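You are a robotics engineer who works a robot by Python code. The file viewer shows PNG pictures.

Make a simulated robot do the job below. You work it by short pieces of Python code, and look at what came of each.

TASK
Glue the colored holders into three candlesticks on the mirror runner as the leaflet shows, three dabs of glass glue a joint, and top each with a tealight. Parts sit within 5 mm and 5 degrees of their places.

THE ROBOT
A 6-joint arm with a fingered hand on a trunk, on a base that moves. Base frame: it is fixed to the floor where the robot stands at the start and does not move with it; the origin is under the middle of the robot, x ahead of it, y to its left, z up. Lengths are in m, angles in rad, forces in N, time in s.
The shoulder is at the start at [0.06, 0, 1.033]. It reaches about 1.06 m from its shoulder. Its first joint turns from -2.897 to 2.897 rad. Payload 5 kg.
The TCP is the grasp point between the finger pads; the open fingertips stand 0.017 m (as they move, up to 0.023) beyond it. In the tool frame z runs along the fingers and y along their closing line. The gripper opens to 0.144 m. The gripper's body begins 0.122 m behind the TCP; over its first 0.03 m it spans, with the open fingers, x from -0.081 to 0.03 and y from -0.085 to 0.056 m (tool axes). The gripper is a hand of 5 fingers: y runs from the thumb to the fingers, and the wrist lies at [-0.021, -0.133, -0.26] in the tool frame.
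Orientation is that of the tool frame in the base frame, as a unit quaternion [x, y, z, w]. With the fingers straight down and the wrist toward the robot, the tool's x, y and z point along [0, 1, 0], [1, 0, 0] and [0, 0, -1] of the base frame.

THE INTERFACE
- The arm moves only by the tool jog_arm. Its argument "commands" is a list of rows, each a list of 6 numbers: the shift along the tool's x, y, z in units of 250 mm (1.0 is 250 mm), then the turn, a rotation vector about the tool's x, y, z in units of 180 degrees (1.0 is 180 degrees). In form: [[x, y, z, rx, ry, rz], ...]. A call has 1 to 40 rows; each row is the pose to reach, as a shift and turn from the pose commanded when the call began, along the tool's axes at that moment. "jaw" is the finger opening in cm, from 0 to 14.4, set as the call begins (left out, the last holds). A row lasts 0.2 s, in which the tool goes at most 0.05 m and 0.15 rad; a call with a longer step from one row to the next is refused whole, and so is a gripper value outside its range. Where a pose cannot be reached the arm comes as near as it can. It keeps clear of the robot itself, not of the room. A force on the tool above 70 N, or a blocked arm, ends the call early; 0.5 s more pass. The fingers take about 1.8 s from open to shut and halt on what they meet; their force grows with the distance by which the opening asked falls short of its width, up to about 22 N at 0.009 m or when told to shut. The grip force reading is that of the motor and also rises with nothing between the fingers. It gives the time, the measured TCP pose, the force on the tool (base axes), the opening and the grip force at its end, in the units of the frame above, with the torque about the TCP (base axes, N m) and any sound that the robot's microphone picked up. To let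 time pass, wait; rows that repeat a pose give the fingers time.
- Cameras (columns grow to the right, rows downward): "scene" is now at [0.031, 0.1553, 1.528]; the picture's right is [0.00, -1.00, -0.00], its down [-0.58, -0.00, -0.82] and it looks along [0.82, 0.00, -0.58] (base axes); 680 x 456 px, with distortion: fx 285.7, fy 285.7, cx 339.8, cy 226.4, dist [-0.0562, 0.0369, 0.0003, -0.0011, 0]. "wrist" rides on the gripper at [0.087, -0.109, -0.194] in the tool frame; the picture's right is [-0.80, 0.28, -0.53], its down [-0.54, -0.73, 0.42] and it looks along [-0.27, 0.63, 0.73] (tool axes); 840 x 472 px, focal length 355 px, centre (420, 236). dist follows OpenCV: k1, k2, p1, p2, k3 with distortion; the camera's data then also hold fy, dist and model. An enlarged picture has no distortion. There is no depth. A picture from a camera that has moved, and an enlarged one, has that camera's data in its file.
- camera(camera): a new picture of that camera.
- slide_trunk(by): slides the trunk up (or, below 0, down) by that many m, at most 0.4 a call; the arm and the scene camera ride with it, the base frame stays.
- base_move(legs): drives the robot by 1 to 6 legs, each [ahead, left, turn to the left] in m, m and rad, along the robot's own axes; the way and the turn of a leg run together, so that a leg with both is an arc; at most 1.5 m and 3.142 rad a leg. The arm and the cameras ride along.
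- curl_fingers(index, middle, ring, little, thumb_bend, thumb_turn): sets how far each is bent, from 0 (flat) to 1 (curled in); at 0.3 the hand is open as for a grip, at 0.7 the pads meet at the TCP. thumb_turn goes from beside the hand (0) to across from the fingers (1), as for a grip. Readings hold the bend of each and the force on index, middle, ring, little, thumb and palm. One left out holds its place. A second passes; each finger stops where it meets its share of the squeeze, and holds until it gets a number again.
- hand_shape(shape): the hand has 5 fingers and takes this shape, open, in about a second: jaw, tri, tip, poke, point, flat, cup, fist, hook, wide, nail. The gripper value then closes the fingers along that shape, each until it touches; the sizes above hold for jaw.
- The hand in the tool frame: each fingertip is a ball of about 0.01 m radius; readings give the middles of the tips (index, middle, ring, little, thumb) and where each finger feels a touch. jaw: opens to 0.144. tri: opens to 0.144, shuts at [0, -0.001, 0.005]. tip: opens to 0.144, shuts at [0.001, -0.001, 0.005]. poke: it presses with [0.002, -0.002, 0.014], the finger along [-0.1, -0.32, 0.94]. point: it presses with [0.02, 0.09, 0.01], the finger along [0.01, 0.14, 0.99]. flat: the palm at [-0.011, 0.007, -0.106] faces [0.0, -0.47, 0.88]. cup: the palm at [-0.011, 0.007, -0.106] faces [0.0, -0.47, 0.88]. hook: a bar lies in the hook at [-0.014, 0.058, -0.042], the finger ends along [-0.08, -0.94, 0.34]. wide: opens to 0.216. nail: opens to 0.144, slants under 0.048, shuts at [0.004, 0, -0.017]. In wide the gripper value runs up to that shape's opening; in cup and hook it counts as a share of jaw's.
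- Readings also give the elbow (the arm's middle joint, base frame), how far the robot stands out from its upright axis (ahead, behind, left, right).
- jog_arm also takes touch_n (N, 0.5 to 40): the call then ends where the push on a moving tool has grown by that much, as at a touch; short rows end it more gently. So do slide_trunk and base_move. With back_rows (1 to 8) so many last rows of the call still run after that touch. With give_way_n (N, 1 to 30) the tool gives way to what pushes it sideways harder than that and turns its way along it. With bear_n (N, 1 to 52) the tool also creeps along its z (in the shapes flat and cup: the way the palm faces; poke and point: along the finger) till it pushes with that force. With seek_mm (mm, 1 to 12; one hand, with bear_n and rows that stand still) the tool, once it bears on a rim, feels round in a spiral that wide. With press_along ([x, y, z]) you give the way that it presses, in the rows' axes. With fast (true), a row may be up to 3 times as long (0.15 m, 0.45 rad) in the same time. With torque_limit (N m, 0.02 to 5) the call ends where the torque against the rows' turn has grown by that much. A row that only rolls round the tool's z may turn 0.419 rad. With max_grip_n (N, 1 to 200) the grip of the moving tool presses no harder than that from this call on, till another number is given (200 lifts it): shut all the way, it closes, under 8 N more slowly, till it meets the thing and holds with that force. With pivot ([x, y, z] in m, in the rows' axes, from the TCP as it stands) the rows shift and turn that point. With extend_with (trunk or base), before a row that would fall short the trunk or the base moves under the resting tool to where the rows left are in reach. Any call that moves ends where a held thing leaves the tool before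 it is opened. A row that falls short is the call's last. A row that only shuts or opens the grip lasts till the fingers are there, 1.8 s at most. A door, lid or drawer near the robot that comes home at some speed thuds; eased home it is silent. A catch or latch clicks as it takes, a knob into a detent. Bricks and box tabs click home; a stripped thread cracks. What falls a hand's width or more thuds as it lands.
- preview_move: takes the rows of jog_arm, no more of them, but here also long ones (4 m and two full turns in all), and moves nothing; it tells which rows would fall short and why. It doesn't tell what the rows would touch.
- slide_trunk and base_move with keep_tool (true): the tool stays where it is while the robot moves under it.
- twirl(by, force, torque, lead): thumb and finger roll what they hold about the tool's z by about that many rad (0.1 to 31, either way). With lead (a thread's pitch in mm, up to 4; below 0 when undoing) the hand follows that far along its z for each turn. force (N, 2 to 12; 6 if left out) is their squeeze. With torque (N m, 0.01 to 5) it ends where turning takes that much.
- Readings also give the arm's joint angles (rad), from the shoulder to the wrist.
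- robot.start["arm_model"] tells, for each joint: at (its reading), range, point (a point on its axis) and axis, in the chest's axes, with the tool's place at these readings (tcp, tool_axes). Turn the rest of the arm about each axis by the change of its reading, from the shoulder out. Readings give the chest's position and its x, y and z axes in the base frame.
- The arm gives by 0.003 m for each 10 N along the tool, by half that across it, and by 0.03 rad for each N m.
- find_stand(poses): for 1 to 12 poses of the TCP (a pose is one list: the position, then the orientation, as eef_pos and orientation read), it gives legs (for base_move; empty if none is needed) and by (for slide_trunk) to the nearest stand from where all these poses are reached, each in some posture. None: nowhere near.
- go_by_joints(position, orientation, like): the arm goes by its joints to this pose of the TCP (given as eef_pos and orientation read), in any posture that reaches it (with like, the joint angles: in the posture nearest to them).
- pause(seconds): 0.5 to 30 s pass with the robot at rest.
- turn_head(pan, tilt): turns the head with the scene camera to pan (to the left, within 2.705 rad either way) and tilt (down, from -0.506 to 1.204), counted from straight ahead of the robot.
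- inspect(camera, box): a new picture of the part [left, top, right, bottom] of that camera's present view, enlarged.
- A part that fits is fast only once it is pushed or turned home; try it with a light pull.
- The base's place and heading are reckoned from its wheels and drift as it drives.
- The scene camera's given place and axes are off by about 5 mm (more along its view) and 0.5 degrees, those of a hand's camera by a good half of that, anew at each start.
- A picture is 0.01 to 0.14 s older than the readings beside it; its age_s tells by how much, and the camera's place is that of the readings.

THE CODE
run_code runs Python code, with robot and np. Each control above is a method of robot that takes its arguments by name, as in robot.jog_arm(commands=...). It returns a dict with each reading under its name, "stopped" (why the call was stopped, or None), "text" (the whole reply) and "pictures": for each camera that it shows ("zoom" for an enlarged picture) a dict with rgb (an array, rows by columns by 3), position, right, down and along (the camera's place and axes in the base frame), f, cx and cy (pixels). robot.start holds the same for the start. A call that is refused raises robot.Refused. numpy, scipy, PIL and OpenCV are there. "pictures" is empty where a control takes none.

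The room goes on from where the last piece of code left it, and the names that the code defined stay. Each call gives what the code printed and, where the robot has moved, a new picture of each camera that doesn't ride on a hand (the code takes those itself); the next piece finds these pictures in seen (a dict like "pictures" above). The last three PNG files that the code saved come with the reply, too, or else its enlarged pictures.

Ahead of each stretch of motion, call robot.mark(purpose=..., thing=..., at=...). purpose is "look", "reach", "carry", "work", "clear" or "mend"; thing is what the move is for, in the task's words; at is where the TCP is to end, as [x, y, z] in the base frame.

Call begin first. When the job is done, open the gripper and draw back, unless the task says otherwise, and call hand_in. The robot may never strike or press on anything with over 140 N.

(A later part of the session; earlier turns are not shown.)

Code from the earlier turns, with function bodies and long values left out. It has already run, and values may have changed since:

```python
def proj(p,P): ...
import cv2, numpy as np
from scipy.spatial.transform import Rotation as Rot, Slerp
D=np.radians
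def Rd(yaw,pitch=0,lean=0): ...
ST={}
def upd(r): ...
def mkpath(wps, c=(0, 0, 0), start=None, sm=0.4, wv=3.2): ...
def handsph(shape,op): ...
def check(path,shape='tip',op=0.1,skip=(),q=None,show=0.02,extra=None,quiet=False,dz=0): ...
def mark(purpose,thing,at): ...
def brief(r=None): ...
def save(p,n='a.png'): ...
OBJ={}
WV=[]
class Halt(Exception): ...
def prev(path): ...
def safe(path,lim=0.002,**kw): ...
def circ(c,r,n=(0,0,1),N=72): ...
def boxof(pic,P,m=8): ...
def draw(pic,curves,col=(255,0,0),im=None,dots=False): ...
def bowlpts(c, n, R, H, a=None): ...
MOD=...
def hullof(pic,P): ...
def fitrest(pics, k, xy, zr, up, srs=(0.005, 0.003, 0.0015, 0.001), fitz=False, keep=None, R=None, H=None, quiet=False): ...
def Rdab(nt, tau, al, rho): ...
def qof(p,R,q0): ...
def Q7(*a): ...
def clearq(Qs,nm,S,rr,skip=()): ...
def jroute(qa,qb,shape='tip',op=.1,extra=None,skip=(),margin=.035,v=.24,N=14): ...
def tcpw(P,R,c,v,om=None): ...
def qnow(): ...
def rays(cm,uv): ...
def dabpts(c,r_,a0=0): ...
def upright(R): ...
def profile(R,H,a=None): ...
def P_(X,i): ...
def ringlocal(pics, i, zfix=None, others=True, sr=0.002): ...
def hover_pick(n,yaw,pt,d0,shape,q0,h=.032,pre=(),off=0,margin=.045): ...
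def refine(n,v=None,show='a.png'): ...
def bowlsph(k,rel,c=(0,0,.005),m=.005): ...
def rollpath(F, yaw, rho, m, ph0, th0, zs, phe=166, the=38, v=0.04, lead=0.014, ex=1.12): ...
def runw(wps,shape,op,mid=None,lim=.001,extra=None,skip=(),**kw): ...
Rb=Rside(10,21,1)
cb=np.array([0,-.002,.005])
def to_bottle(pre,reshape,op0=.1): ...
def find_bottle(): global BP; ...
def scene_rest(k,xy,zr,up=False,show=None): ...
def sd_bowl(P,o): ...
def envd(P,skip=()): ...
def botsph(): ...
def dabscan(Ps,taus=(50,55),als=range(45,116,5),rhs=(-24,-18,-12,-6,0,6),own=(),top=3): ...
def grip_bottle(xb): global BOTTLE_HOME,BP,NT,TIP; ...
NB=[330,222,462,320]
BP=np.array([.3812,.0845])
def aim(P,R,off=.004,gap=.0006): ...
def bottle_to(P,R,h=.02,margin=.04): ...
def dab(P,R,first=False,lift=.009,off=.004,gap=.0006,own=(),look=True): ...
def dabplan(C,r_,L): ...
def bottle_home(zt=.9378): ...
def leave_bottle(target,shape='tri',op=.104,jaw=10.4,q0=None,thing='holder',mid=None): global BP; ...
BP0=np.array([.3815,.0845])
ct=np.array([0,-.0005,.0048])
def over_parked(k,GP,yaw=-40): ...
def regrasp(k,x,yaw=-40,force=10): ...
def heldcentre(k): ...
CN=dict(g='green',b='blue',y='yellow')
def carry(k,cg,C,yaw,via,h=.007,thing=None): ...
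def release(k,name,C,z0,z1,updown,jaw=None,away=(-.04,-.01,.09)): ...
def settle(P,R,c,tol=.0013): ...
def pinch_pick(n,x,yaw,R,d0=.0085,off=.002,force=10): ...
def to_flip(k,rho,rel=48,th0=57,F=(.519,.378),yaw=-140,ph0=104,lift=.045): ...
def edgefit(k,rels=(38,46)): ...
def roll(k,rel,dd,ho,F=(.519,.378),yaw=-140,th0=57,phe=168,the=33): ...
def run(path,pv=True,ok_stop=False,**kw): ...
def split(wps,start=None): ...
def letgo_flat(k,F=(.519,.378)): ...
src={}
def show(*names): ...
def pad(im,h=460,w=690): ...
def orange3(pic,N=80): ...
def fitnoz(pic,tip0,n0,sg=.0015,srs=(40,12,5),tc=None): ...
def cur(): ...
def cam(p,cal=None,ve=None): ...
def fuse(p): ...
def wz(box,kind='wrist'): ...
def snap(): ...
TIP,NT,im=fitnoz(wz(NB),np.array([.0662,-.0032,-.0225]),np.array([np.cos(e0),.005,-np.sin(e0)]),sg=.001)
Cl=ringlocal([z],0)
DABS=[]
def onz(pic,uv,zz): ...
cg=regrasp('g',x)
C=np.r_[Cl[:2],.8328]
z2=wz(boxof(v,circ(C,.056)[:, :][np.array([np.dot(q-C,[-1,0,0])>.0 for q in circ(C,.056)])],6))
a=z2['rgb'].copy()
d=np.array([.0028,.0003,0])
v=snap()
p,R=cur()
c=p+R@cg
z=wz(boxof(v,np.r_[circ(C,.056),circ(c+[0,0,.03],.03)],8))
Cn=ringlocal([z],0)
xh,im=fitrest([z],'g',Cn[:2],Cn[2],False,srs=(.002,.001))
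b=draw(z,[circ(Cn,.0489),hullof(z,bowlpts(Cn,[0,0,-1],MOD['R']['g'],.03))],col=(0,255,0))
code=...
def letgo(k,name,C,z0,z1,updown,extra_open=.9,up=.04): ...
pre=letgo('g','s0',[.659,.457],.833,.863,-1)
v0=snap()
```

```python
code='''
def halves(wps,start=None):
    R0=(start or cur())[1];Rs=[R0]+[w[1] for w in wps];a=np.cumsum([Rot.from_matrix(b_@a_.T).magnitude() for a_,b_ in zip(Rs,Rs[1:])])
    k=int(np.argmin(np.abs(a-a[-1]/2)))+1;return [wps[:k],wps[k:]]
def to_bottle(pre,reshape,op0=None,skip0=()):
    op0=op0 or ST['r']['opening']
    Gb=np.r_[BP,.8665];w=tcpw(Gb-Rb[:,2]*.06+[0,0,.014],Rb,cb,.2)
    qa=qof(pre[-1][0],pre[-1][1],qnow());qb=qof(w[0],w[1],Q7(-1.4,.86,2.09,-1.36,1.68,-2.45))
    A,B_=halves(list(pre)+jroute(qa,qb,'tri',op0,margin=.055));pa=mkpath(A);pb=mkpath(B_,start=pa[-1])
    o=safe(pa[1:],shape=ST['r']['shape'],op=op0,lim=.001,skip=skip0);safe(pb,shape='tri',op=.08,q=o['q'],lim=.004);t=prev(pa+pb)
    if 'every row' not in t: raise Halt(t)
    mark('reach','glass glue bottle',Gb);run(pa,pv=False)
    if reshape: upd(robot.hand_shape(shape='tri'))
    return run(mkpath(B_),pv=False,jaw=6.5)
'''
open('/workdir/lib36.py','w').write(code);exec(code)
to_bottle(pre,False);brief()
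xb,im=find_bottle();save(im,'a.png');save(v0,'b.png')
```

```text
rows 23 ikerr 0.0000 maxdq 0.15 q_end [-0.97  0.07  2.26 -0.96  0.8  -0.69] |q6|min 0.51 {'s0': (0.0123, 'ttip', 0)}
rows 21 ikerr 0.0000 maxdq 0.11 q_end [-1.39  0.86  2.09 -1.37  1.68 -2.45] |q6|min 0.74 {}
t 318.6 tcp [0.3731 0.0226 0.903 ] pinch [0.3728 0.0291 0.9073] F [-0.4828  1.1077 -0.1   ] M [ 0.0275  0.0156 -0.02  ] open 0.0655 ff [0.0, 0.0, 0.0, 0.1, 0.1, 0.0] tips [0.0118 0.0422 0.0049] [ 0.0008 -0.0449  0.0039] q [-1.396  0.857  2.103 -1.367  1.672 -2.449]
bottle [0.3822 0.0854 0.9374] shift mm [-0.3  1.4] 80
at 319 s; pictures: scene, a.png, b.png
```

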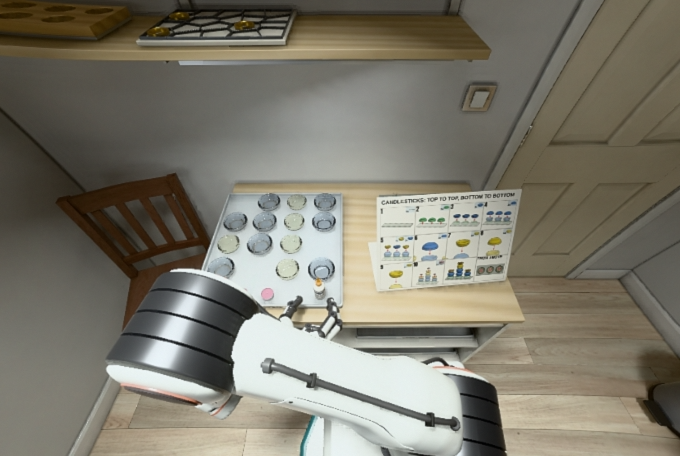

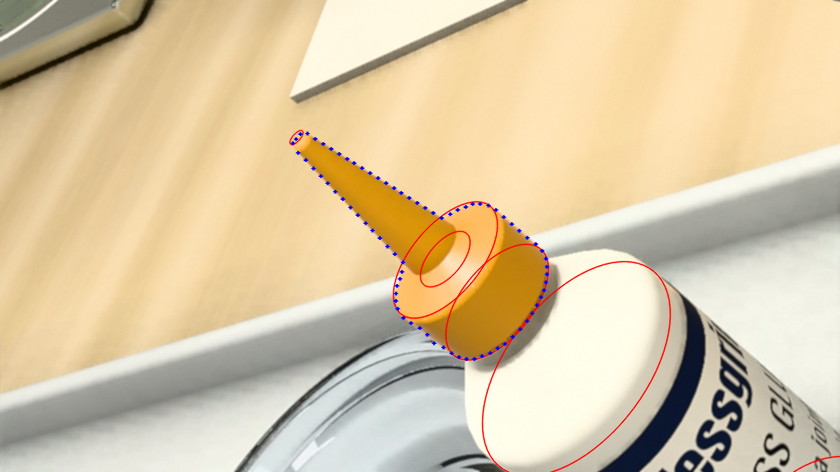

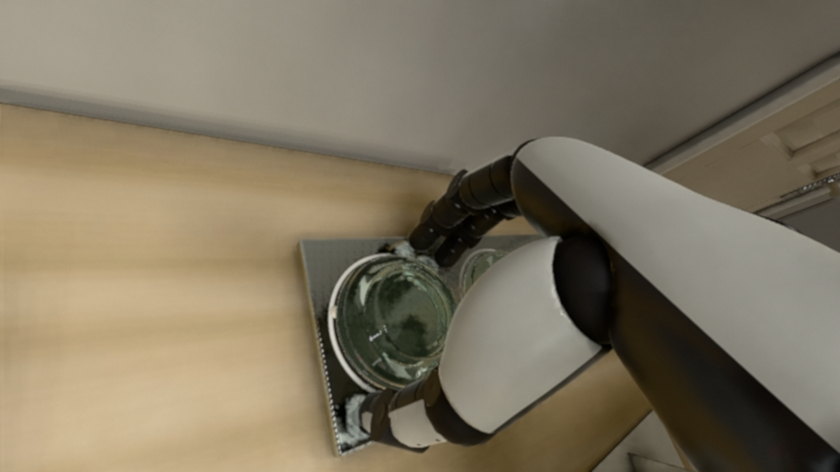

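```python
im=grip_bottle(xb);save(im,'a.png')
C=np.array([.879,.465,.8628])
for a0 in (30,90): print(a0,dabscan(dabpts(C,.016,a0),top=6))
OBJ['glue']=[*BP0,.017,.8235,.938]
for n in ('b8','b5','b2','b1','b4','b6','b3','b7'):
    G=np.array([*MOD['pos'][n],MOD['zr']+MOD['dz']['b']-.007]);nm,S,rr=handsph('tri',.0966);out=[]
    for yaw in range(-80,81,4):
        R=Rd(yaw)
        try:q=qof(G-R@ct,R,Q7(-.5,.8,1.7,-1.2,.8,1.5))
        except Halt: continue
        if q[5]>.3 and q[6]<2.95: out.append((round(float(clearq([q],nm,S,rr,(n,'table'))[0]),4),yaw,round(q[5],2),round(q[6],2)))
    print(n,sorted(out,reverse=True)[:6])
del OBJ['glue']
```

```text
rows 7 ikerr 0.0000 maxdq 0.03 q_end [-1.25  0.96  2.03 -1.49  1.62 -2.41] |q6|min 1.62 {'table': (0.0062, 'lPIP', 6), 'trayrim': (0.0117, 'mtip', 3)}
t 322.3 tcp [0.3834 0.0816 0.8689] pinch [0.3821 0.0896 0.8724] F [-0.2603 -0.4385 -0.2   ] M [ 0.029  -0.0126  0.01  ] open 0.0276 ff [1.5, 0.1, 0.0, 0.0, 1.2, 0.0] tips [0.0123 0.0223 0.0067] [-0.0003 -0.0277  0.0049] q [-1.248  0.958  2.03  -1.485  1.627 -2.419]
  > mean force: [0.0, -0.03, -0.06]
  > touch: [[0.0109, 0.014, 0.004], -, -, -, [0.0009, -0.0183, 0.0038]]
nozzle tip [ 0.0656 -0.0017 -0.021 ] e 20.6 side 0.2 n 78 rms 0.26 world [0.3819 0.0855 0.938 ]
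30 [(0.0101, 50, 115, -18), (0.0101, 50, 115, -24), (0.0101, 50, 110, -18), (0.0101, 50, 110, -24), (0.0101, 50, 105, -12), (0.0101, 50, 105, -18)]
90 [(0.0101, 50, 115, -18), (0.0101, 50, 115, -24), (0.0101, 50, 110, -18), (0.0101, 50, 110, -24), (0.0101, 50, 105, -12), (0.0101, 50, 105, -18)]
b8 [(0.0063, -36, np.float64(0.79), np.float64(2.18)), (0.0059, -32, np.float64(0.75), np.float64(2.2)), (0.0039, -40, np.float64(0.84), np.float64(2.17)), (0.0028, -28, np.float64(0.71), np.float64(2.22)), (0.0017, -44, np.float64(0.88), np.float64(2.17)), (-0.0, -24, np.float64(0.67), np.float64(2.24))]
b5 [(0.0057, -32, np.float64(0.75), np.float64(1.69)), (0.0049, -36, np.float64(0.81), np.float64(1.7)), (0.0025, -40, np.float64(0.87), np.float64(1.7)), (0.0021, -28, np.float64(0.68), np.float64(1.68)), (0.0004, -44, np.float64(0.93), np.float64(1.71)), (-0.0012, -24, np.float64(0.62), np.float64(1.68))]
b2 [(-0.0007, -44, np.float64(1.05), np.float64(1.41)), (-0.0016, -48, np.float64(1.13), np.float64(1.42)), (-0.003, -40, np.float64(0.98), np.float64(1.4)), (-0.0031, -52, np.float64(1.2), np.float64(1.43)), (-0.0042, -56, np.float64(1.28), np.float64(1.43)), (-0.0048, -36, np.float64(0.9), np.float64(1.38))]
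b1 [(0.0009, 64, np.float64(1.0), np.float64(-1.24)), (-0.0018, 60, np.float64(0.89), np.float64(-1.17)), (-0.0041, 56, np.float64(0.81), np.float64(-1.08)), (-0.0054, 52, np.float64(0.73), np.float64(-0.98)), (-0.0056, 36, np.float64(0.53), np.float64(-0.43)), (-0.0056, 32, np.float64(0.51), np.float64(-0.26))]
b4 [(0.0109, 56, np.float64(0.48), np.float64(-1.25)), (0.0108, 60, np.float64(0.54), np.float64(-1.35)), (0.0108, -40, np.float64(1.33), np.float64(1.43)), (0.0108, -44, np.float64(1.42), np.float64(1.42)), (0.0108, -48, np.float64(1.51), np.float64(1.41)), (0.0102, 52, np.float64(0.42), np.float64(-1.14))]
b6 [(0.0108, -40, np.float64(1.22), np.float64(1.69)), (0.0108, -44, np.float64(1.29), np.float64(1.7)), (0.0108, -48, np.float64(1.36), np.float64(1.7)), (0.0092, -36, np.float64(1.16), np.float64(1.68)), (0.0091, -52, np.float64(1.43), np.float64(1.7)), (0.0062, -56, np.float64(1.5), np.float64(1.71))]
b3 [(0.0108, 40, np.float64(0.43), np.float64(-0.17)), (0.0108, 36, np.float64(0.43), np.float64(0.03)), (0.0108, 32, np.float64(0.44), np.float64(0.22)), (0.0091, 44, np.float64(0.44), np.float64(-0.36)), (0.008, 28, np.float64(0.46), np.float64(0.39)), (0.0063, 48, np.float64(0.47), np.float64(-0.54))]
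b7 [(0.0108, -32, np.float64(1.31), np.float64(1.68)), (0.0108, -36, np.float64(1.38), np.float64(1.68)), (0.0108, -40, np.float64(1.45), np.float64(1.69)), (0.0092, -44, np.float64(1.52), np.float64(1.69)), (0.0074, -28, np.float64(1.24), np.float64(1.67)), (0.0065, -48, np.float64(1.6), np.float64(1.69))]
at 322 s; pictures: scene, a.png
```

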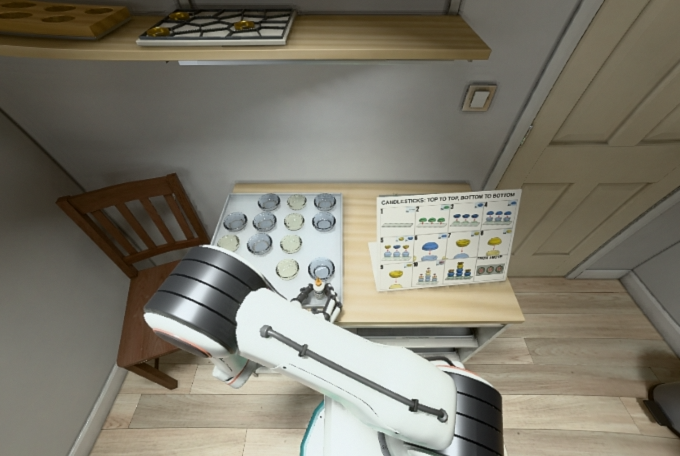

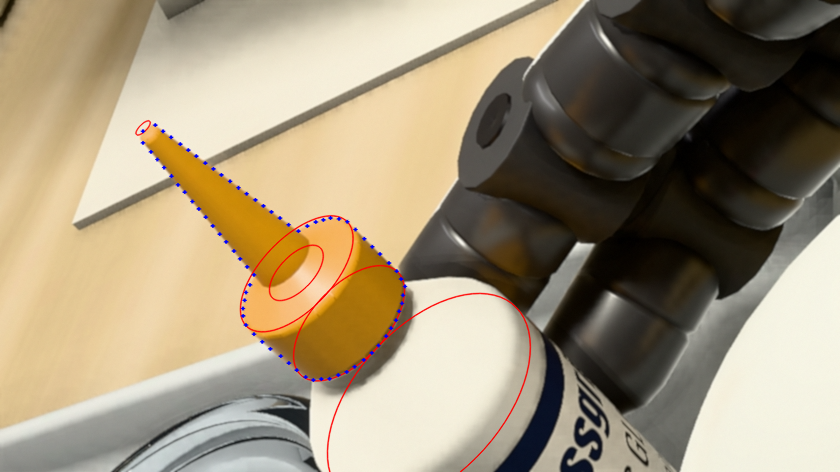

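```python
r=upd(robot.pause(seconds=.5));brief()
TIP,NT,im=fitnoz(wz(NB),TIP,NT,sg=.001);save(im,'a.png')
for a0 in (90,):
    for al,rh in ((90,-12),(90,-6),(80,-6),(100,-12),(70,0)):
        R=Rdab(NT,50,al,rh);print(al,rh,R@NT)
        for P in dabpts(C,.016,a0): check([(aim(P,R,.003,0)-R@TIP,R)],'tri',.03,extra=botsph()[1:],skip=('mirror','s2'),q=Q7(.1,1.1,1.1,-1.5,.9,0),show=.04)
```

```text
t 322.8 tcp [0.3834 0.0817 0.8687] pinch [0.3822 0.0886 0.8728] F [-0.1708  0.5575  0.1   ] M [-0.0141 -0.0007  0.02  ] open 0.028 ff [2.4, 1.7, 0.1, 0.0, 4.4, 0.0] tips [0.0127 0.0219 0.0054] [-0.0002 -0.0266  0.004 ] q [-1.248  0.958  2.03  -1.485  1.625 -2.419]
  > mean force: [-0.22, 0.06, -0.03]
  > touch: [[0.0122, 0.0135, 0.0048], [-0.0114, 0.0147, 0.0065], -, -, [0.0002, -0.0168, 0.0042]]
nozzle tip [ 0.0653 -0.0014 -0.0222] e 21.2 side -0.0 n 80 rms 0.28 world [0.382  0.0844 0.938 ]
90 -12 [-0.766  -0.     -0.6428]
rows 1 ikerr 0.0000 maxdq 0.23 q_end [ 0.14  1.18  0.99 -1.64  0.97  0.23] |q6|min 0.97 {'leaflet': (0.0397, 'forearm', 0)}
rows 1 ikerr 0.0000 maxdq 0.34 q_end [ 0.13  1.1   1.15 -1.71  0.97  0.34] |q6|min 0.97 {'leaflet': (0.0361, 'forearm', 0)}
rows 1 ikerr 0.0000 maxdq 0.33 q_end [ 0.17  1.11  1.13 -1.71  0.94  0.33] |q6|min 0.94 {'leaflet': (0.0338, 'forearm', 0)}
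90 -6 [-0.766  -0.     -0.6428]
rows 1 ikerr 0.0000 maxdq 0.33 q_end [ 0.14  1.29  0.77 -1.52  1.12 -0.03] |q6|min 1.12 {'wall': (0.0322, 'back1', 0)}
rows 1 ikerr 0.0000 maxdq 0.19 q_end [ 0.12  1.18  0.97 -1.58  1.09  0.1 ] |q6|min 1.09 {}
rows 1 ikerr 0.0000 maxdq 0.16 q_end [ 0.16  1.2   0.94 -1.57  1.06  0.08] |q6|min 1.06 {}
80 -6 [-0.7544 -0.133  -0.6428]
rows 1 ikerr 0.0000 maxdq 0.13 q_end [ 0.15  1.17  1.   -1.61  0.89  0.13] |q6|min 0.89 {'wall': (0.038, 'back1', 0)}
rows 1 ikerr 0.0000 maxdq 0.24 q_end [ 0.14  1.09  1.16 -1.68  0.89  0.24] |q6|min 0.89 {'leaflet': (0.0375, 'forearm', 0)}
rows 1 ikerr 0.0000 maxdq 0.23 q_end [ 0.18  1.1   1.14 -1.68  0.85  0.23] |q6|min 0.85 {'leaflet': (0.0353, 'forearm', 0)}
100 -12 [-0.7544  0.133  -0.6428]
rows 1 ikerr 0.0000 maxdq 0.36 q_end [ 0.13  1.3   0.74 -1.56  1.2   0.07] |q6|min 1.20 {'wall': (0.0388, 'back1', 0), 'leaflet': (0.038, 'forearm', 0)}
rows 1 ikerr 0.0000 maxdq 0.28 q_end [ 0.11  1.2   0.95 -1.61  1.18  0.19] |q6|min 1.18 {}
rows 1 ikerr 0.0000 maxdq 0.24 q_end [ 0.15  1.21  0.93 -1.61  1.14  0.18] |q6|min 1.14 {'leaflet': (0.0381, 'forearm', 0)}
70 0 [-0.7198 -0.262  -0.6428]
rows 1 ikerr 0.0000 maxdq 0.09 q_end [ 0.16  1.16  1.01 -1.59  0.82  0.02] |q6|min 0.82 {'wall': (0.031, 'side1', 0)}
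rows 1 ikerr 0.0000 maxdq 0.17 q_end [ 0.14  1.08  1.17 -1.67  0.82  0.14] |q6|min 0.82 {'leaflet': (0.0376, 'forearm', 0)}
rows 1 ikerr 0.0000 maxdq 0.17 q_end [ 0.18  1.09  1.15 -1.67  0.79  0.13] |q6|min 0.79 {'leaflet': (0.0354, 'forearm', 0)}
at 323 s; pictures: scene, a.png
```

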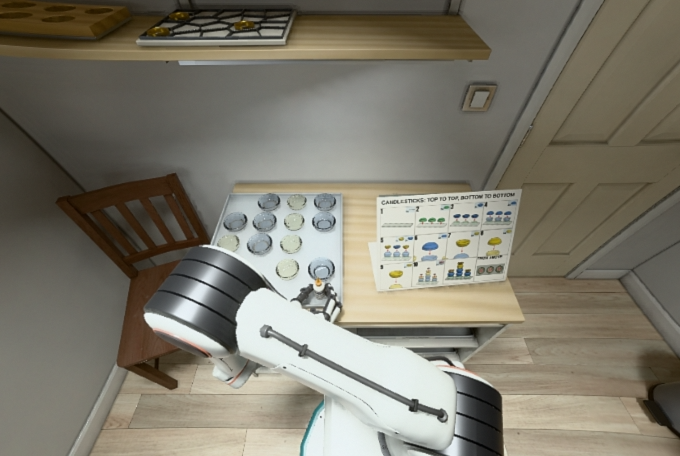

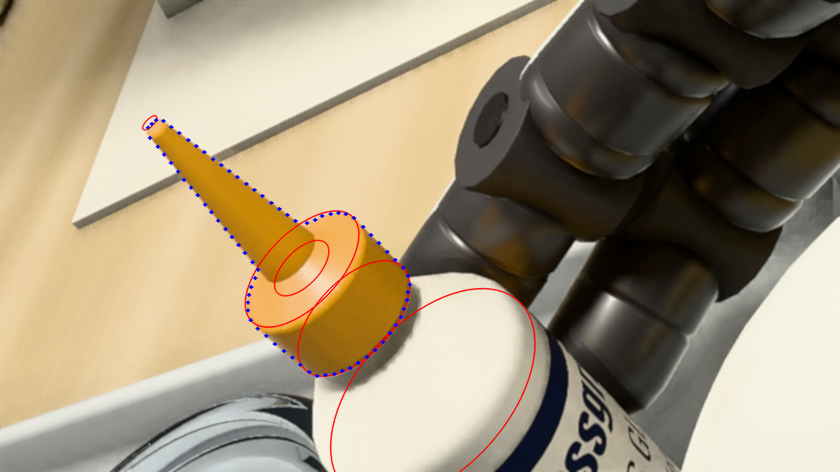

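```python
code=src['grip_bottle'][1].replace("commands=[[0]*6],jaw=0,max_grip_n=4));brief()","commands=[[0]*6]*3,jaw=0,max_grip_n=4));brief()\n    if r['finger forces'][4]<3.3: upd(robot.pause(seconds=.5));brief()")
open('/workdir/lib37.py','w').write(code);exec(code)
L=[(90,50,80,-6),(210,50,80,-6),(330,50,80,-6)];PL=dabplan(C,.016,L)
bottle_to(*PL[0]);brief()
TIP,NT,im=fitnoz(wz(NB),TIP,NT,sg=.001);save(im,'c.png')
v=snap();z=wz(boxof(v,np.r_[circ(C-[0,0,.03],.056),circ(C,.035)],8));Cn=ringlocal([z],2)
xh,im=fitrest([z],'g',C[:2],Cn[2],False,srs=(.003,.0015,.001));print('green-ring mm',(xh-Cn)*1000)
save(draw(z,[circ(Cn,.0489)],col=(0,255,0),im=im[0]),'a.png');save(z,'b.png')
```

```text
rows 36 ikerr 0.0000 maxdq 0.19 q_end [ 0.15  1.13  1.02 -1.59  0.89  0.09] |q6|min 0.89 {}
t 331.4 tcp [0.9324 0.4951 0.9295] pinch [0.9341 0.4906 0.9228] F [-0.1265 -0.2898  0.2   ] M [ 0.0349  0.0089 -0.02  ] open 0.0276 ff [2.0, 2.2, 0.1, 0.0, 4.0, 0.0] tips [0.012  0.022  0.0066] [-0.0002 -0.0266  0.004 ] q [ 0.15   1.114  1.042 -1.597  0.885  0.11 ]
  > touch: [[0.0108, 0.0137, 0.0032], [-0.0116, 0.0154, 0.0055], -, -, [-0.0005, -0.017, 0.0041]]
nozzle tip [ 0.0635 -0.0022 -0.0251] e 24.0 side -0.9 n 79 rms 0.29 world [0.8799 0.4835 0.8864]
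ring 2 [0.881  0.4642 0.8353] shift mm [-0.1 -1.   2. ] n [(1, 11), (2, 53)]
rest [0.877  0.466  0.8352] n [100] rms 0.86
green-ring mm [-3.9769  1.7377 -0.1073]
at 331 s; pictures: scene, c.png, a.png, b.png
```

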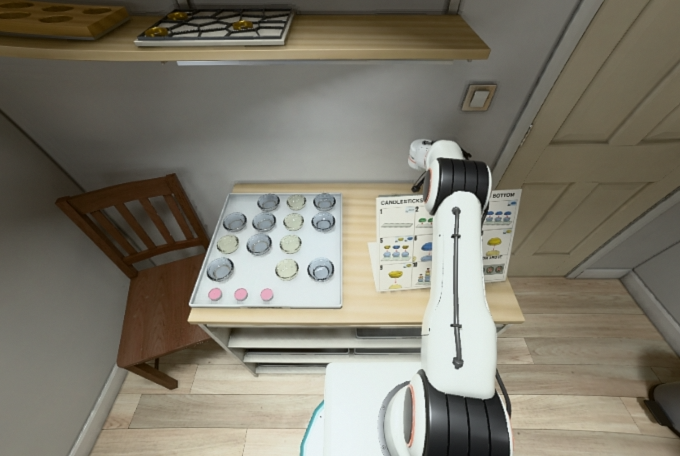

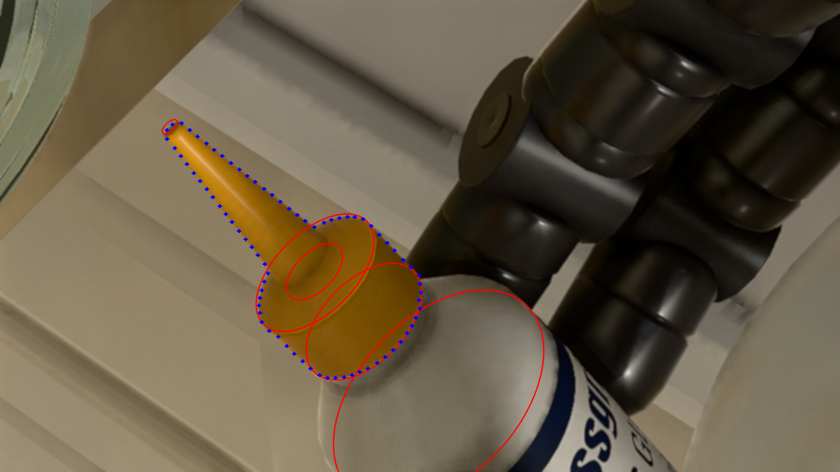

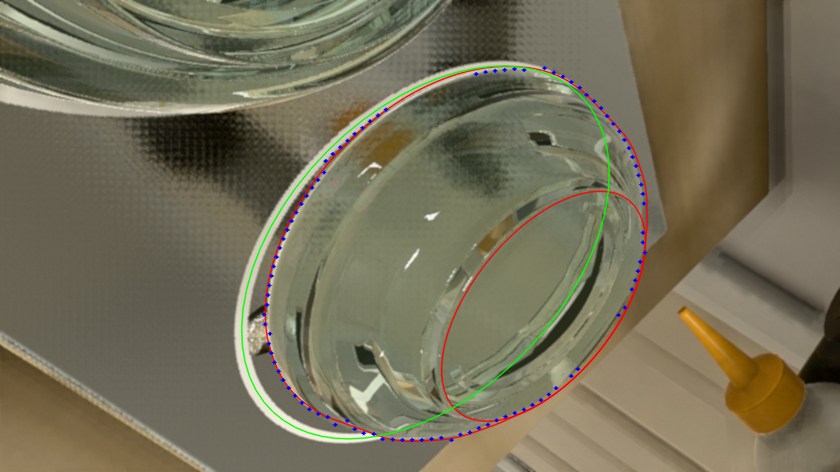

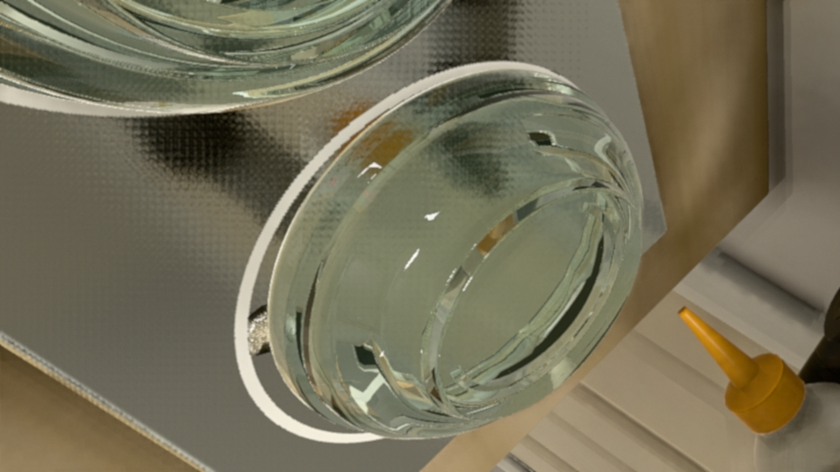

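```python
S2VIEW=[z]
C=np.array([.8792,.4665,.8633]);PL=dabplan(C,.016,L);DABS=[]
mark('work','glass glue, dabs on the right green holder',aim(*PL[0])-PL[0][1]@TIP)
z=dab(*PL[0],first=True,off=.004,gap=-.0005,own=('s2',));save(draw(z,[circ(C,.016),circ(C,.0294),PL[0][0]]),'a.png')
```

```text
dab t 333.4 tip off mm [-0.7 -0.8 -0.9] F [0.02, -0.38, -0.28] [3.7, 4.4, 0.0, 0.0, 8.5, 0.0]
at 333 s; pictures: scene, a.png
```

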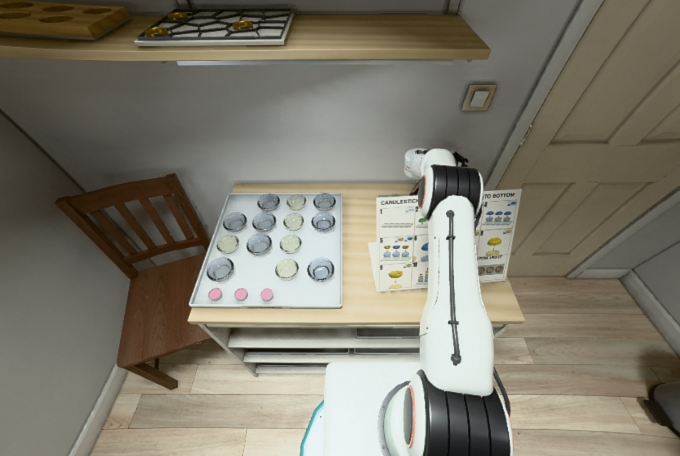

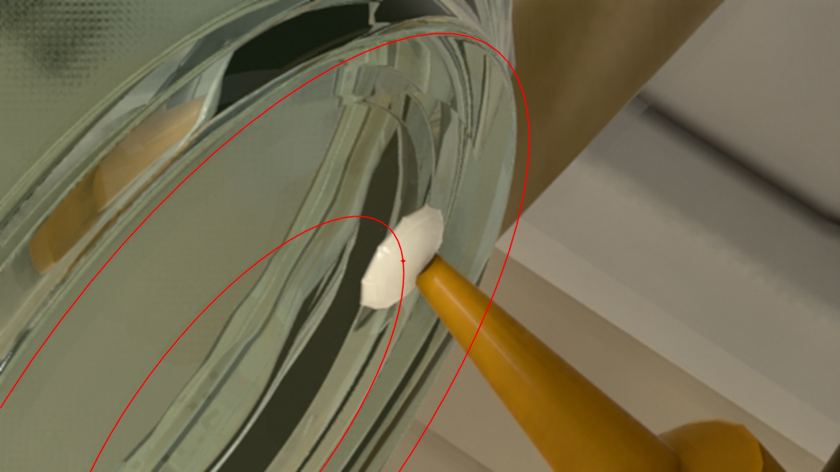

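```python
code='''
def seedab(z,P):
    # a white blob beside the nozzle tip?
    p,R=z['pose'];uv=proj(cam(z),p+R@TIP)[0];im=z['rgb'].astype(float);mn=im.min(2);mx=im.max(2)
    m=((mn>120)&(mx-mn<.27*mx)&(im[...,0]>=im[...,1])).astype(np.uint8);m=cv2.morphologyEx(m,cv2.MORPH_OPEN,np.ones((9,9)))
    n,lab,st,ce=cv2.connectedComponentsWithStats(m);out=[(i,np.linalg.norm(ce[i]-uv)) for i in range(1,n) if 1200<st[i,4]<12000]
    out=[o for o in out if o[1]<130]
    if not out: print('  no dab seen');return None
    i=min(out,key=lambda o:o[1])[0];d=onz(z,ce[i],P[2])[0];print('  dab seen, area',st[i,4],'off mm',((d-P)*1000).round(1));return d
def onz(pic,uv,zz):
    cm=cam(pic);d=rays(cm,np.atleast_2d(np.array(uv,float)));return cm['position']+d*((zz-cm['position'][2])/d[:,2])[:,None]
'''
open('/workdir/lib38.py','w').write(code);exec(code)
seedab(z,PL[0][0])
z=dab(*PL[1],off=.004,gap=0,own=('s2',));save(draw(z,[circ(C,.016),circ(C,.0294),PL[1][0]]),'a.png')
if seedab(z,PL[1][0]) is not None:
    z=dab(*PL[2],off=.004,gap=0,own=('s2',));save(draw(z,[circ(C,.016),circ(C,.0294),PL[2][0]]),'b.png');seedab(z,PL[2][0])
    v=snap();save(wz(boxof(v,circ(C,.04),8)),'c.png')
```

```text
dab seen, area 4657 off mm [-0.4 -0.1  0. ]
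dab t 336.2 tip off mm [-1.5 -0.4 -1.3] F [-0.1, -0.22, -0.42] [4.4, 5.0, 0.0, 0.0, 9.4, 0.0]
  dab seen, area 3650 off mm [-0.8 -0.4  0. ]
dab t 338.6 tip off mm [1.6 0.6 1.7] F [-0.22, -0.15, -0.4] [4.8, 5.5, 0.0, 0.0, 10.2, 0.1]
  dab seen, area 4572 off mm [2.6 0.5 0. ]
at 339 s; pictures: scene, a.png, b.png, c.png
```

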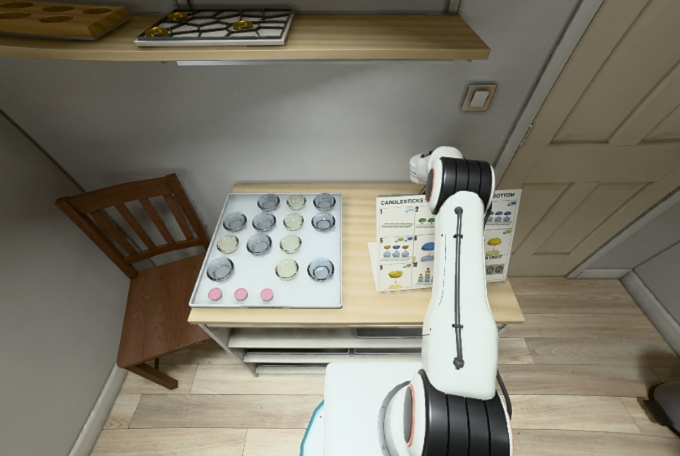

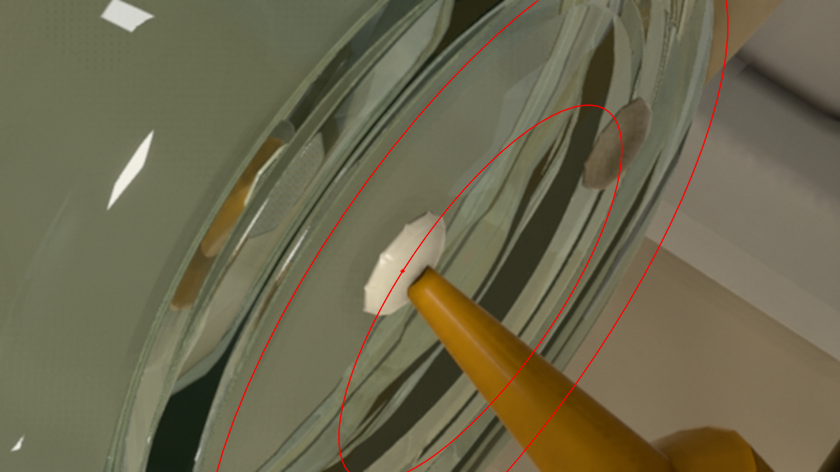

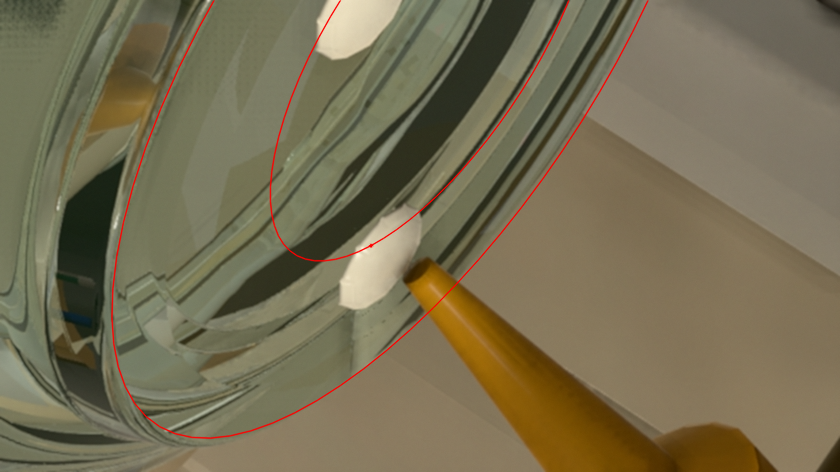

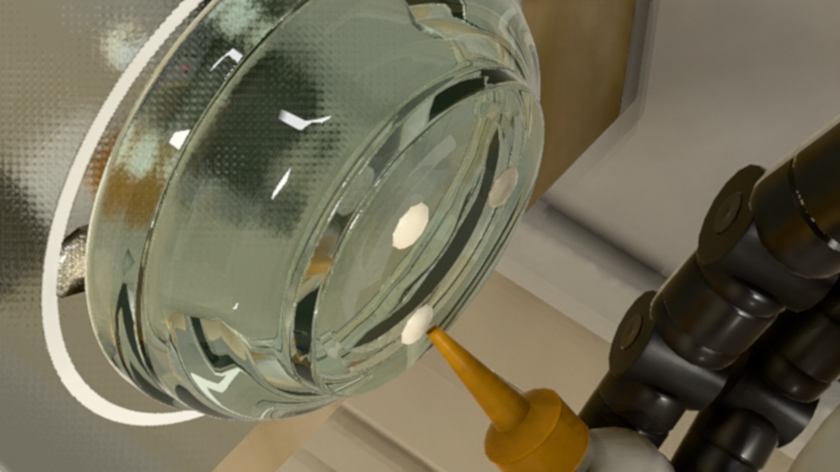

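```python
S2VIEW.append(wz(boxof(v,np.r_[circ(C-[0,0,.03],.056),circ(C,.035)],8)))
_handsph0=handsph
code='''
def handsph(shape,op):
    nm,S,rr=_handsph0(shape,op)
    if shape=='tri':
        S=S.copy()
        for n_,x_ in (('itip',.0125),('iDIP',.012),('iPIP',.012),('ipp',.012),('mtip',-.012),('mPIP',-.014)): S[nm.index(n_),0]=x_
    return nm,S,rr
def gripopts(n,G,op,yaws=range(-70,71,3),skip=(),top=5,pt=0,lean=0):
    nm,S,rr=handsph('tri',op);out=[]
    for yaw in yaws:
        R=Rd(yaw,pt,lean)
        try:q=qof(G-R@ct,R,Q7(-.5,.8,1.7,-1.2,.8,1.5))
        except Halt: continue
        if q[5]>.3 and q[6]<2.95:
            o=check([(G-R@ct,R)],'tri',op,skip=(n,'table')+tuple(skip),q=q,quiet=True);k=min(o['best'],key=lambda k:o['best'][k][0]);out.append((o['best'][k][0],yaw,k,o['best'][k][1],round(float(q[5]),2),round(float(q[6]),2)))
    return sorted(out,reverse=True)[:top]
'''
open('/workdir/lib39.py','w').write(code);exec(code)
OBJ['glue']=[*BP0,.017,.8235,.938]
for n in ('b8','b5','b2','b4','b6'):
    print(n,gripopts(n,np.array([*MOD['pos'][n],MOD['zr']+MOD['dz']['b']-.0065]),.0966))
del OBJ['glue']
print(gripopts('s2',np.array([.88,.465,.863+.0285-.0065]),.0966,range(-90,0,4)))
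```

```text
b8 [(0.0089, -37, 'trayrim', 'mtip', 0.81, 2.18), (0.0077, -34, 'glue', 'thenar', 0.78, 2.19), (0.007, -40, 'trayrim', 'mtip', 0.84, 2.18), (0.0054, -31, 'glue', 'thenar', 0.75, 2.2), (0.0052, -43, 'trayrim', 'mtip', 0.88, 2.17)]
b5 [(0.0038, -43, 'trayrim', 'mtip', 0.92, 1.71), (0.0022, -46, 'trayrim', 'mtip', 0.97, 1.72), (0.0015, -40, 'b2', 'itip', 0.88, 1.71), (0.0007, -49, 'trayrim', 'mtip', 1.02, 1.72), (-0.0006, -52, 'trayrim', 'mtip', 1.06, 1.73)]
b2 [(-0.0019, -55, 'trayrim', 'mtip', 1.27, 1.44), (-0.0028, -58, 'trayrim', 'mtip', 1.33, 1.44), (-0.0034, -52, 'trayrim', 'itip', 1.21, 1.44), (-0.0035, -61, 'trayrim', 'mtip', 1.39, 1.44), (-0.004, -64, 'trayrim', 'mtip', 1.46, 1.43)]
b4 [(0.0113, -52, 'trayrim', 'itip', 1.63, 1.39), (0.0101, -49, 'b1', 'itip', 1.54, 1.41), (0.0101, -55, 'y2', 'mtip', 1.72, 1.35), (0.0092, 47, 'b1', 'mtip', 0.34, -0.95), (0.0085, 50, 'b3', 'itip', 0.38, -1.06)]
b6 [(0.0113, -52, 'trayrim', 'itip', 1.44, 1.71), (0.0102, -55, 'y4', 'mtip', 1.49, 1.71), (0.0098, -49, 'b4', 'itip', 1.38, 1.7), (0.008, -58, 'y4', 'mtip', 1.54, 1.71), (0.0068, -46, 'b4', 'itip', 1.33, 1.7)]
[(0.0402, -30, 'mirror', 'itip', 0.35, 0.36), (0.0402, -34, 'mirror', 'itip', 0.38, 0.55), (0.0402, -38, 'mirror', 'itip', 0.42, 0.71), (0.04, -42, 's1', 'ttip', 0.47, 0.83), (0.0386, -26, 'leaflet', 'wrist', 0.33, 0.14)]
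at 339 s; pictures: 460_zoom.png
```

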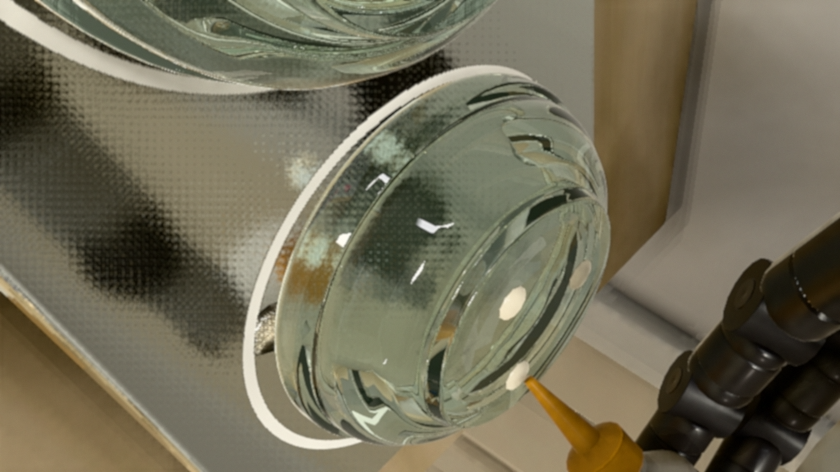

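```python
code='''
def over_tray(n,yaw,d0=.0065):
    k=n[0];Rp=Rd(yaw,0,-.5);Gp=np.array([*MOD['pos'][n],MOD['zr']+MOD['dz'][k]-d0]);return [tcpw(Gp+[0,0,.085],Rp,ct,.2),tcpw(Gp+[0,0,.036],Rp,ct,.1)]
def grip_up(n,x,yaw,d0=.0065,force=10):
    k=n[0];Rp=Rd(yaw,0,-.5);zr=MOD['zr']+MOD['dz'][k];Gp=np.r_[x[:2],zr-d0];mark('reach',CN[k]+' holder',Gp)
    pa=mkpath([(Gp+[0,0,.02],Rp,.06),(Gp+[0,0,.005],Rp,.05),(Gp,Rp,.025)],ct,sm=.2);safe(pa,shape='tri',op=ST['r']['opening'],skip=(n,),lim=.001,show=.008);run(pa,pv=False)
    p,R=cur();e=Gp-(p+R@ct)
    if np.linalg.norm(e)>.0024: run([(p+e,R)],pv=False)
    r=upd(robot.jog_arm(commands=[[0]*6]*2,jaw=0,max_grip_n=force));brief();snap();p,R=cur()
    OBJ.pop(n,None);return R.T@(np.r_[x[:2],zr]-p)
def heldsph(k,cg,up):
    R_,H_=MOD['R'][k],MOD['H'][k];s=1 if up else -1
    return [np.r_[cg+[(R_-.006)*np.cos(t),(R_-.006)*np.sin(t),s*.006],.007] for t in np.arange(16)*np.pi/8]+[np.r_[cg+[(.64*R_-.004)*np.cos(t),(.64*R_-.004)*np.sin(t),s*(H_-.008)],.008] for t in np.arange(8)*np.pi/4]
def carry2(k,cg,up,C,yaw,via,own,h=.008,lift=.045,v=.2,go=True):
    # C: where the middle of the rim plane is to end
    p0,R0=cur();y0=np.degrees(np.arctan2(-R0[0,1],R0[1,1]));Rz=lambda y:Rot.from_euler('z',D(y-y0)).as_matrix()@R0
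    c0=p0+R0@cg;pts=[c0+[0,0,lift]]+[np.array(v_,float) for v_ in via]+[C+[0,0,h+.022]];s=np.r_[0,np.cumsum(np.linalg.norm(np.diff(pts,axis=0),axis=1))]
    w=[(c0+[0,0,.005],R0,.03)]+[(P,Rz(y0+(yaw-y0)*s_/s[-1]),v if i else .1) for i,(P,s_) in enumerate(zip(pts,s))]+[(C+[0,0,h],Rz(yaw),.06)]
    pa=mkpath(w,cg,sm=.36);op=2*MOD['R'][k]-.006
    o=safe(pa[3:-3],shape='tri',op=op,extra=heldsph(k,cg,up),lim=.005,show=.03);safe(pa[-3:],shape='tri',op=op+.014,skip=(own,'mirror'),q=o['q'],lim=.002)
    if not go: return pa
    mark('carry',CN[k]+' holder',pa[-1][0]);return run(pa)
'''
open('/workdir/lib40.py','w').write(code);exec(code)
bottle_home();leave_bottle(over_tray('b6',-52),op=.0966,jaw=9.7,thing='blue holder',q0=Q7(-.8,.8,1.7,-1.2,1.4,1.7));brief()
x=refine('b6')
```

```text
stop: stopped in row 4: the force on the tool changed by as much a
bottle tip [0.3799 0.0865 0.9388] t 347.6
rows 49 ikerr 0.0000 maxdq 0.13 q_end [-0.87  0.99  1.15 -1.11  1.48  1.66] |q6|min 0.73 {}
t 361.3 tcp [0.1644 0.2641 0.8881] pinch [0.1601 0.2681 0.8822] F [-0.1117 -0.5723 -0.4   ] M [ 0.0364 -0.0193  0.06  ] open 0.0988 ff [0.0, 0.0, 0.1, 0.1, 0.0, 0.1] tips [0.0121 0.0577 0.0066] [-0.0006 -0.0596  0.0053] q [-0.88   0.979  1.161 -1.105  1.478  1.665]
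rest [0.1674 0.2644 0.8544] n [83] rms 0.54
shift mm [ 1.1 -1.1  0.9]
at 361 s; pictures: scene, a.png
```

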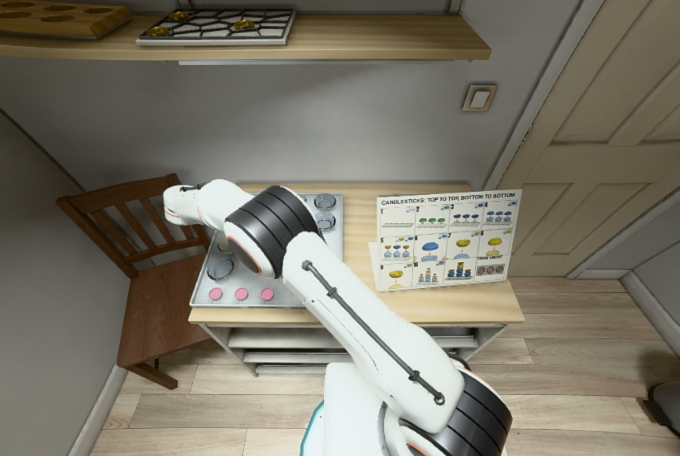

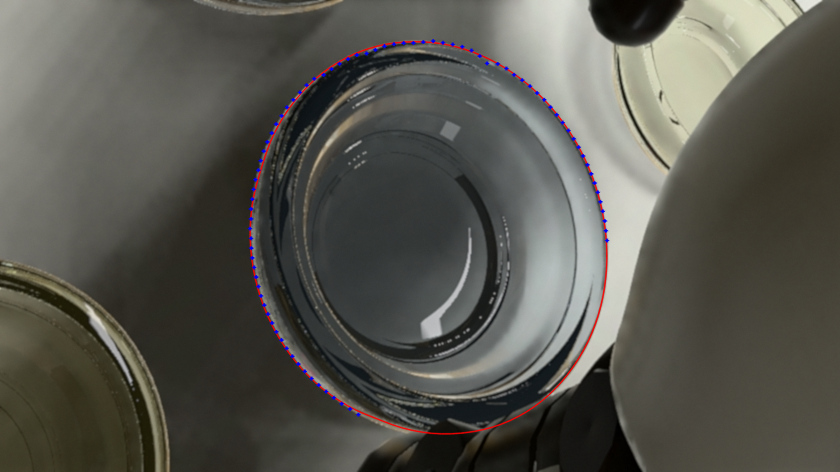

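```python
cg=grip_up('b6',x,-52);print('cg',cg)
p,R=cur();v=WV[-1];z=wz(boxof(v,bowlpts(p+R@cg,[0,0,1],MOD['R']['b'],.0285),10))
xh,im=fitrest([z],'b',x[:2],x[2],True,srs=(.003,.0015,.001),fitz=True);save(im[0],'a.png');print('in hand',R.T@(xh-p),'tips circle',R.T@(np.r_[0,0,0]),heldcentre('b'))
```

```text
rows 5 ikerr 0.0000 maxdq 0.02 q_end [-0.88  1.04  1.15 -1.1   1.43  1.72] |q6|min 1.43 {}
t 364.1 tcp [0.169  0.2656 0.8501] pinch [0.1637 0.269  0.8459] F [ 0.3568 -0.0522  0.9   ] M [-0.0141 -0.0007 -0.04  ] open 0.0792 ff [4.0, 4.2, 0.1, 0.0, 8.0, 0.1] tips [0.0119 0.0494 0.0044] [-0.0001 -0.0537  0.0041] q [-0.878  1.035  1.161 -1.105  1.422  1.728]
  > mean force: [0.23, -0.12, 0.07]
  > touch: [[0.0103, 0.0415, 0.0053], [-0.0082, 0.0412, 0.0046], -, -, [0.0007, -0.0444, 0.0039]]
cg [-0.0002 -0.0024 -0.0027]
rest [0.1683 0.265  0.8524] n [47] rms 0.52
in hand [-0.0002 -0.0014 -0.0016] tips circle [0. 0. 0.] [ 0.0034 -0.0019]
at 364 s; pictures: scene, a.png
```

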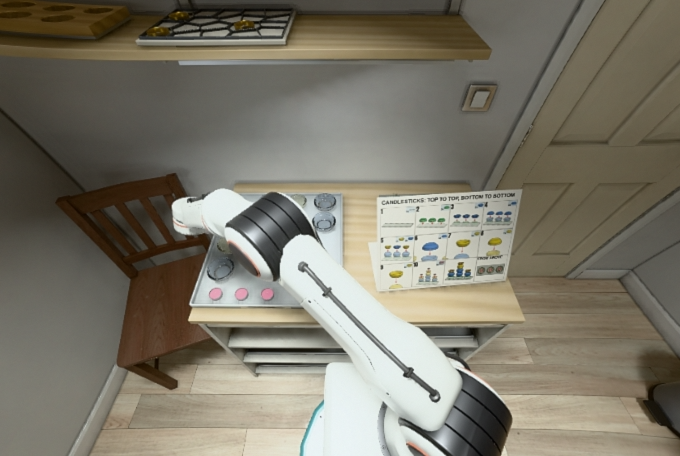

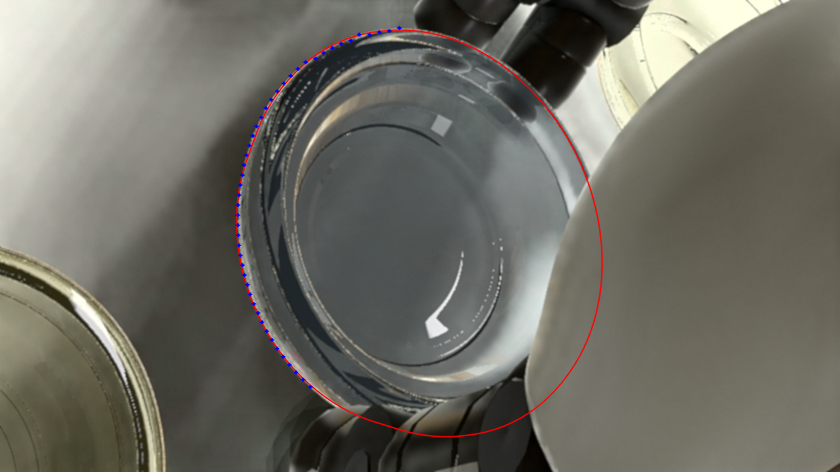

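```python
cg=np.array([0,-.0012,-.002]);C=np.array([.881,.465,.8628+.0285])
carry2('b',cg,True,C,-60,[(.40,.38,.925),(.60,.45,.935),(.80,.465,.93)],'s2');brief()
v=snap();p,R=cur();c=p+R@cg;print('held by model',c,'since first dab',ST['r']['time']-DABS[0])
G0=np.r_[C[:2],.8328];z=wz(boxof(v,np.r_[circ(G0,.056),circ(c,.046)],8));Cn=ringlocal([z],2)
xh,im=fitrest([z],'b',c[:2],c[2],True,srs=(.002,.001));xg,im2=fitrest([z],'g',G0[:2]-[.002,0],.8330,False,srs=(.003,.0015,.001),keep=lambda P:P[:,0]<G0[0]-.015)
a=draw(z,[hullof(z,bowlpts(xg,[0,0,-1],MOD['R']['g'],.03))],col=(0,255,0),im=im[0]);save(draw(z,[circ(Cn,.0489)],col=(255,255,0),im=a),'a.png');save(z,'b.png')
```

```text
rows 20 ikerr 0.0000 maxdq 0.09 q_end [ 0.25  0.9   1.24 -0.98  0.77  1.15] |q6|min 0.77 {'b4': (0.0289, 'held', 0), 'y2': (0.0259, 'held', 2), 'y4': (0.0213, 'held', 1), 's2': (0.0288, 'held', 19)}
rows 3 ikerr 0.0000 maxdq 0.02 q_end [ 0.27  0.94  1.22 -0.99  0.74  1.17] |q6|min 0.74 {}
t 370.4 tcp [0.8799 0.4631 0.899 ] pinch [0.8743 0.4666 0.8942] F [-0.4089 -0.3046 -1.4   ] M [-0.0186 -0.0505  0.01  ] open 0.0786 ff [4.5, 4.7, 0.1, 0.0, 9.0, 0.0] tips [0.0118 0.0475 0.0054] [-0.0001 -0.0537  0.0041] q [ 0.264  0.918  1.244 -1.005  0.747  1.176]
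  > touch: [[0.0114, 0.0409, 0.0052], [-0.0094, 0.0408, 0.0055], -, -, [-0.0003, -0.0446, 0.0039]]
held by model [0.8792 0.4623 0.9014] since first dab 37.0
ring 2 [0.881  0.4641 0.8331] shift mm [-0.  -1.1 -0.2] n [(0, 0), (1, 21), (2, 35)]
rest [0.879  0.4617 0.9014] n [45] rms 0.65
rest [0.8773 0.467  0.833 ] n [44] rms 0.73
at 370 s; pictures: scene, a.png, b.png
```

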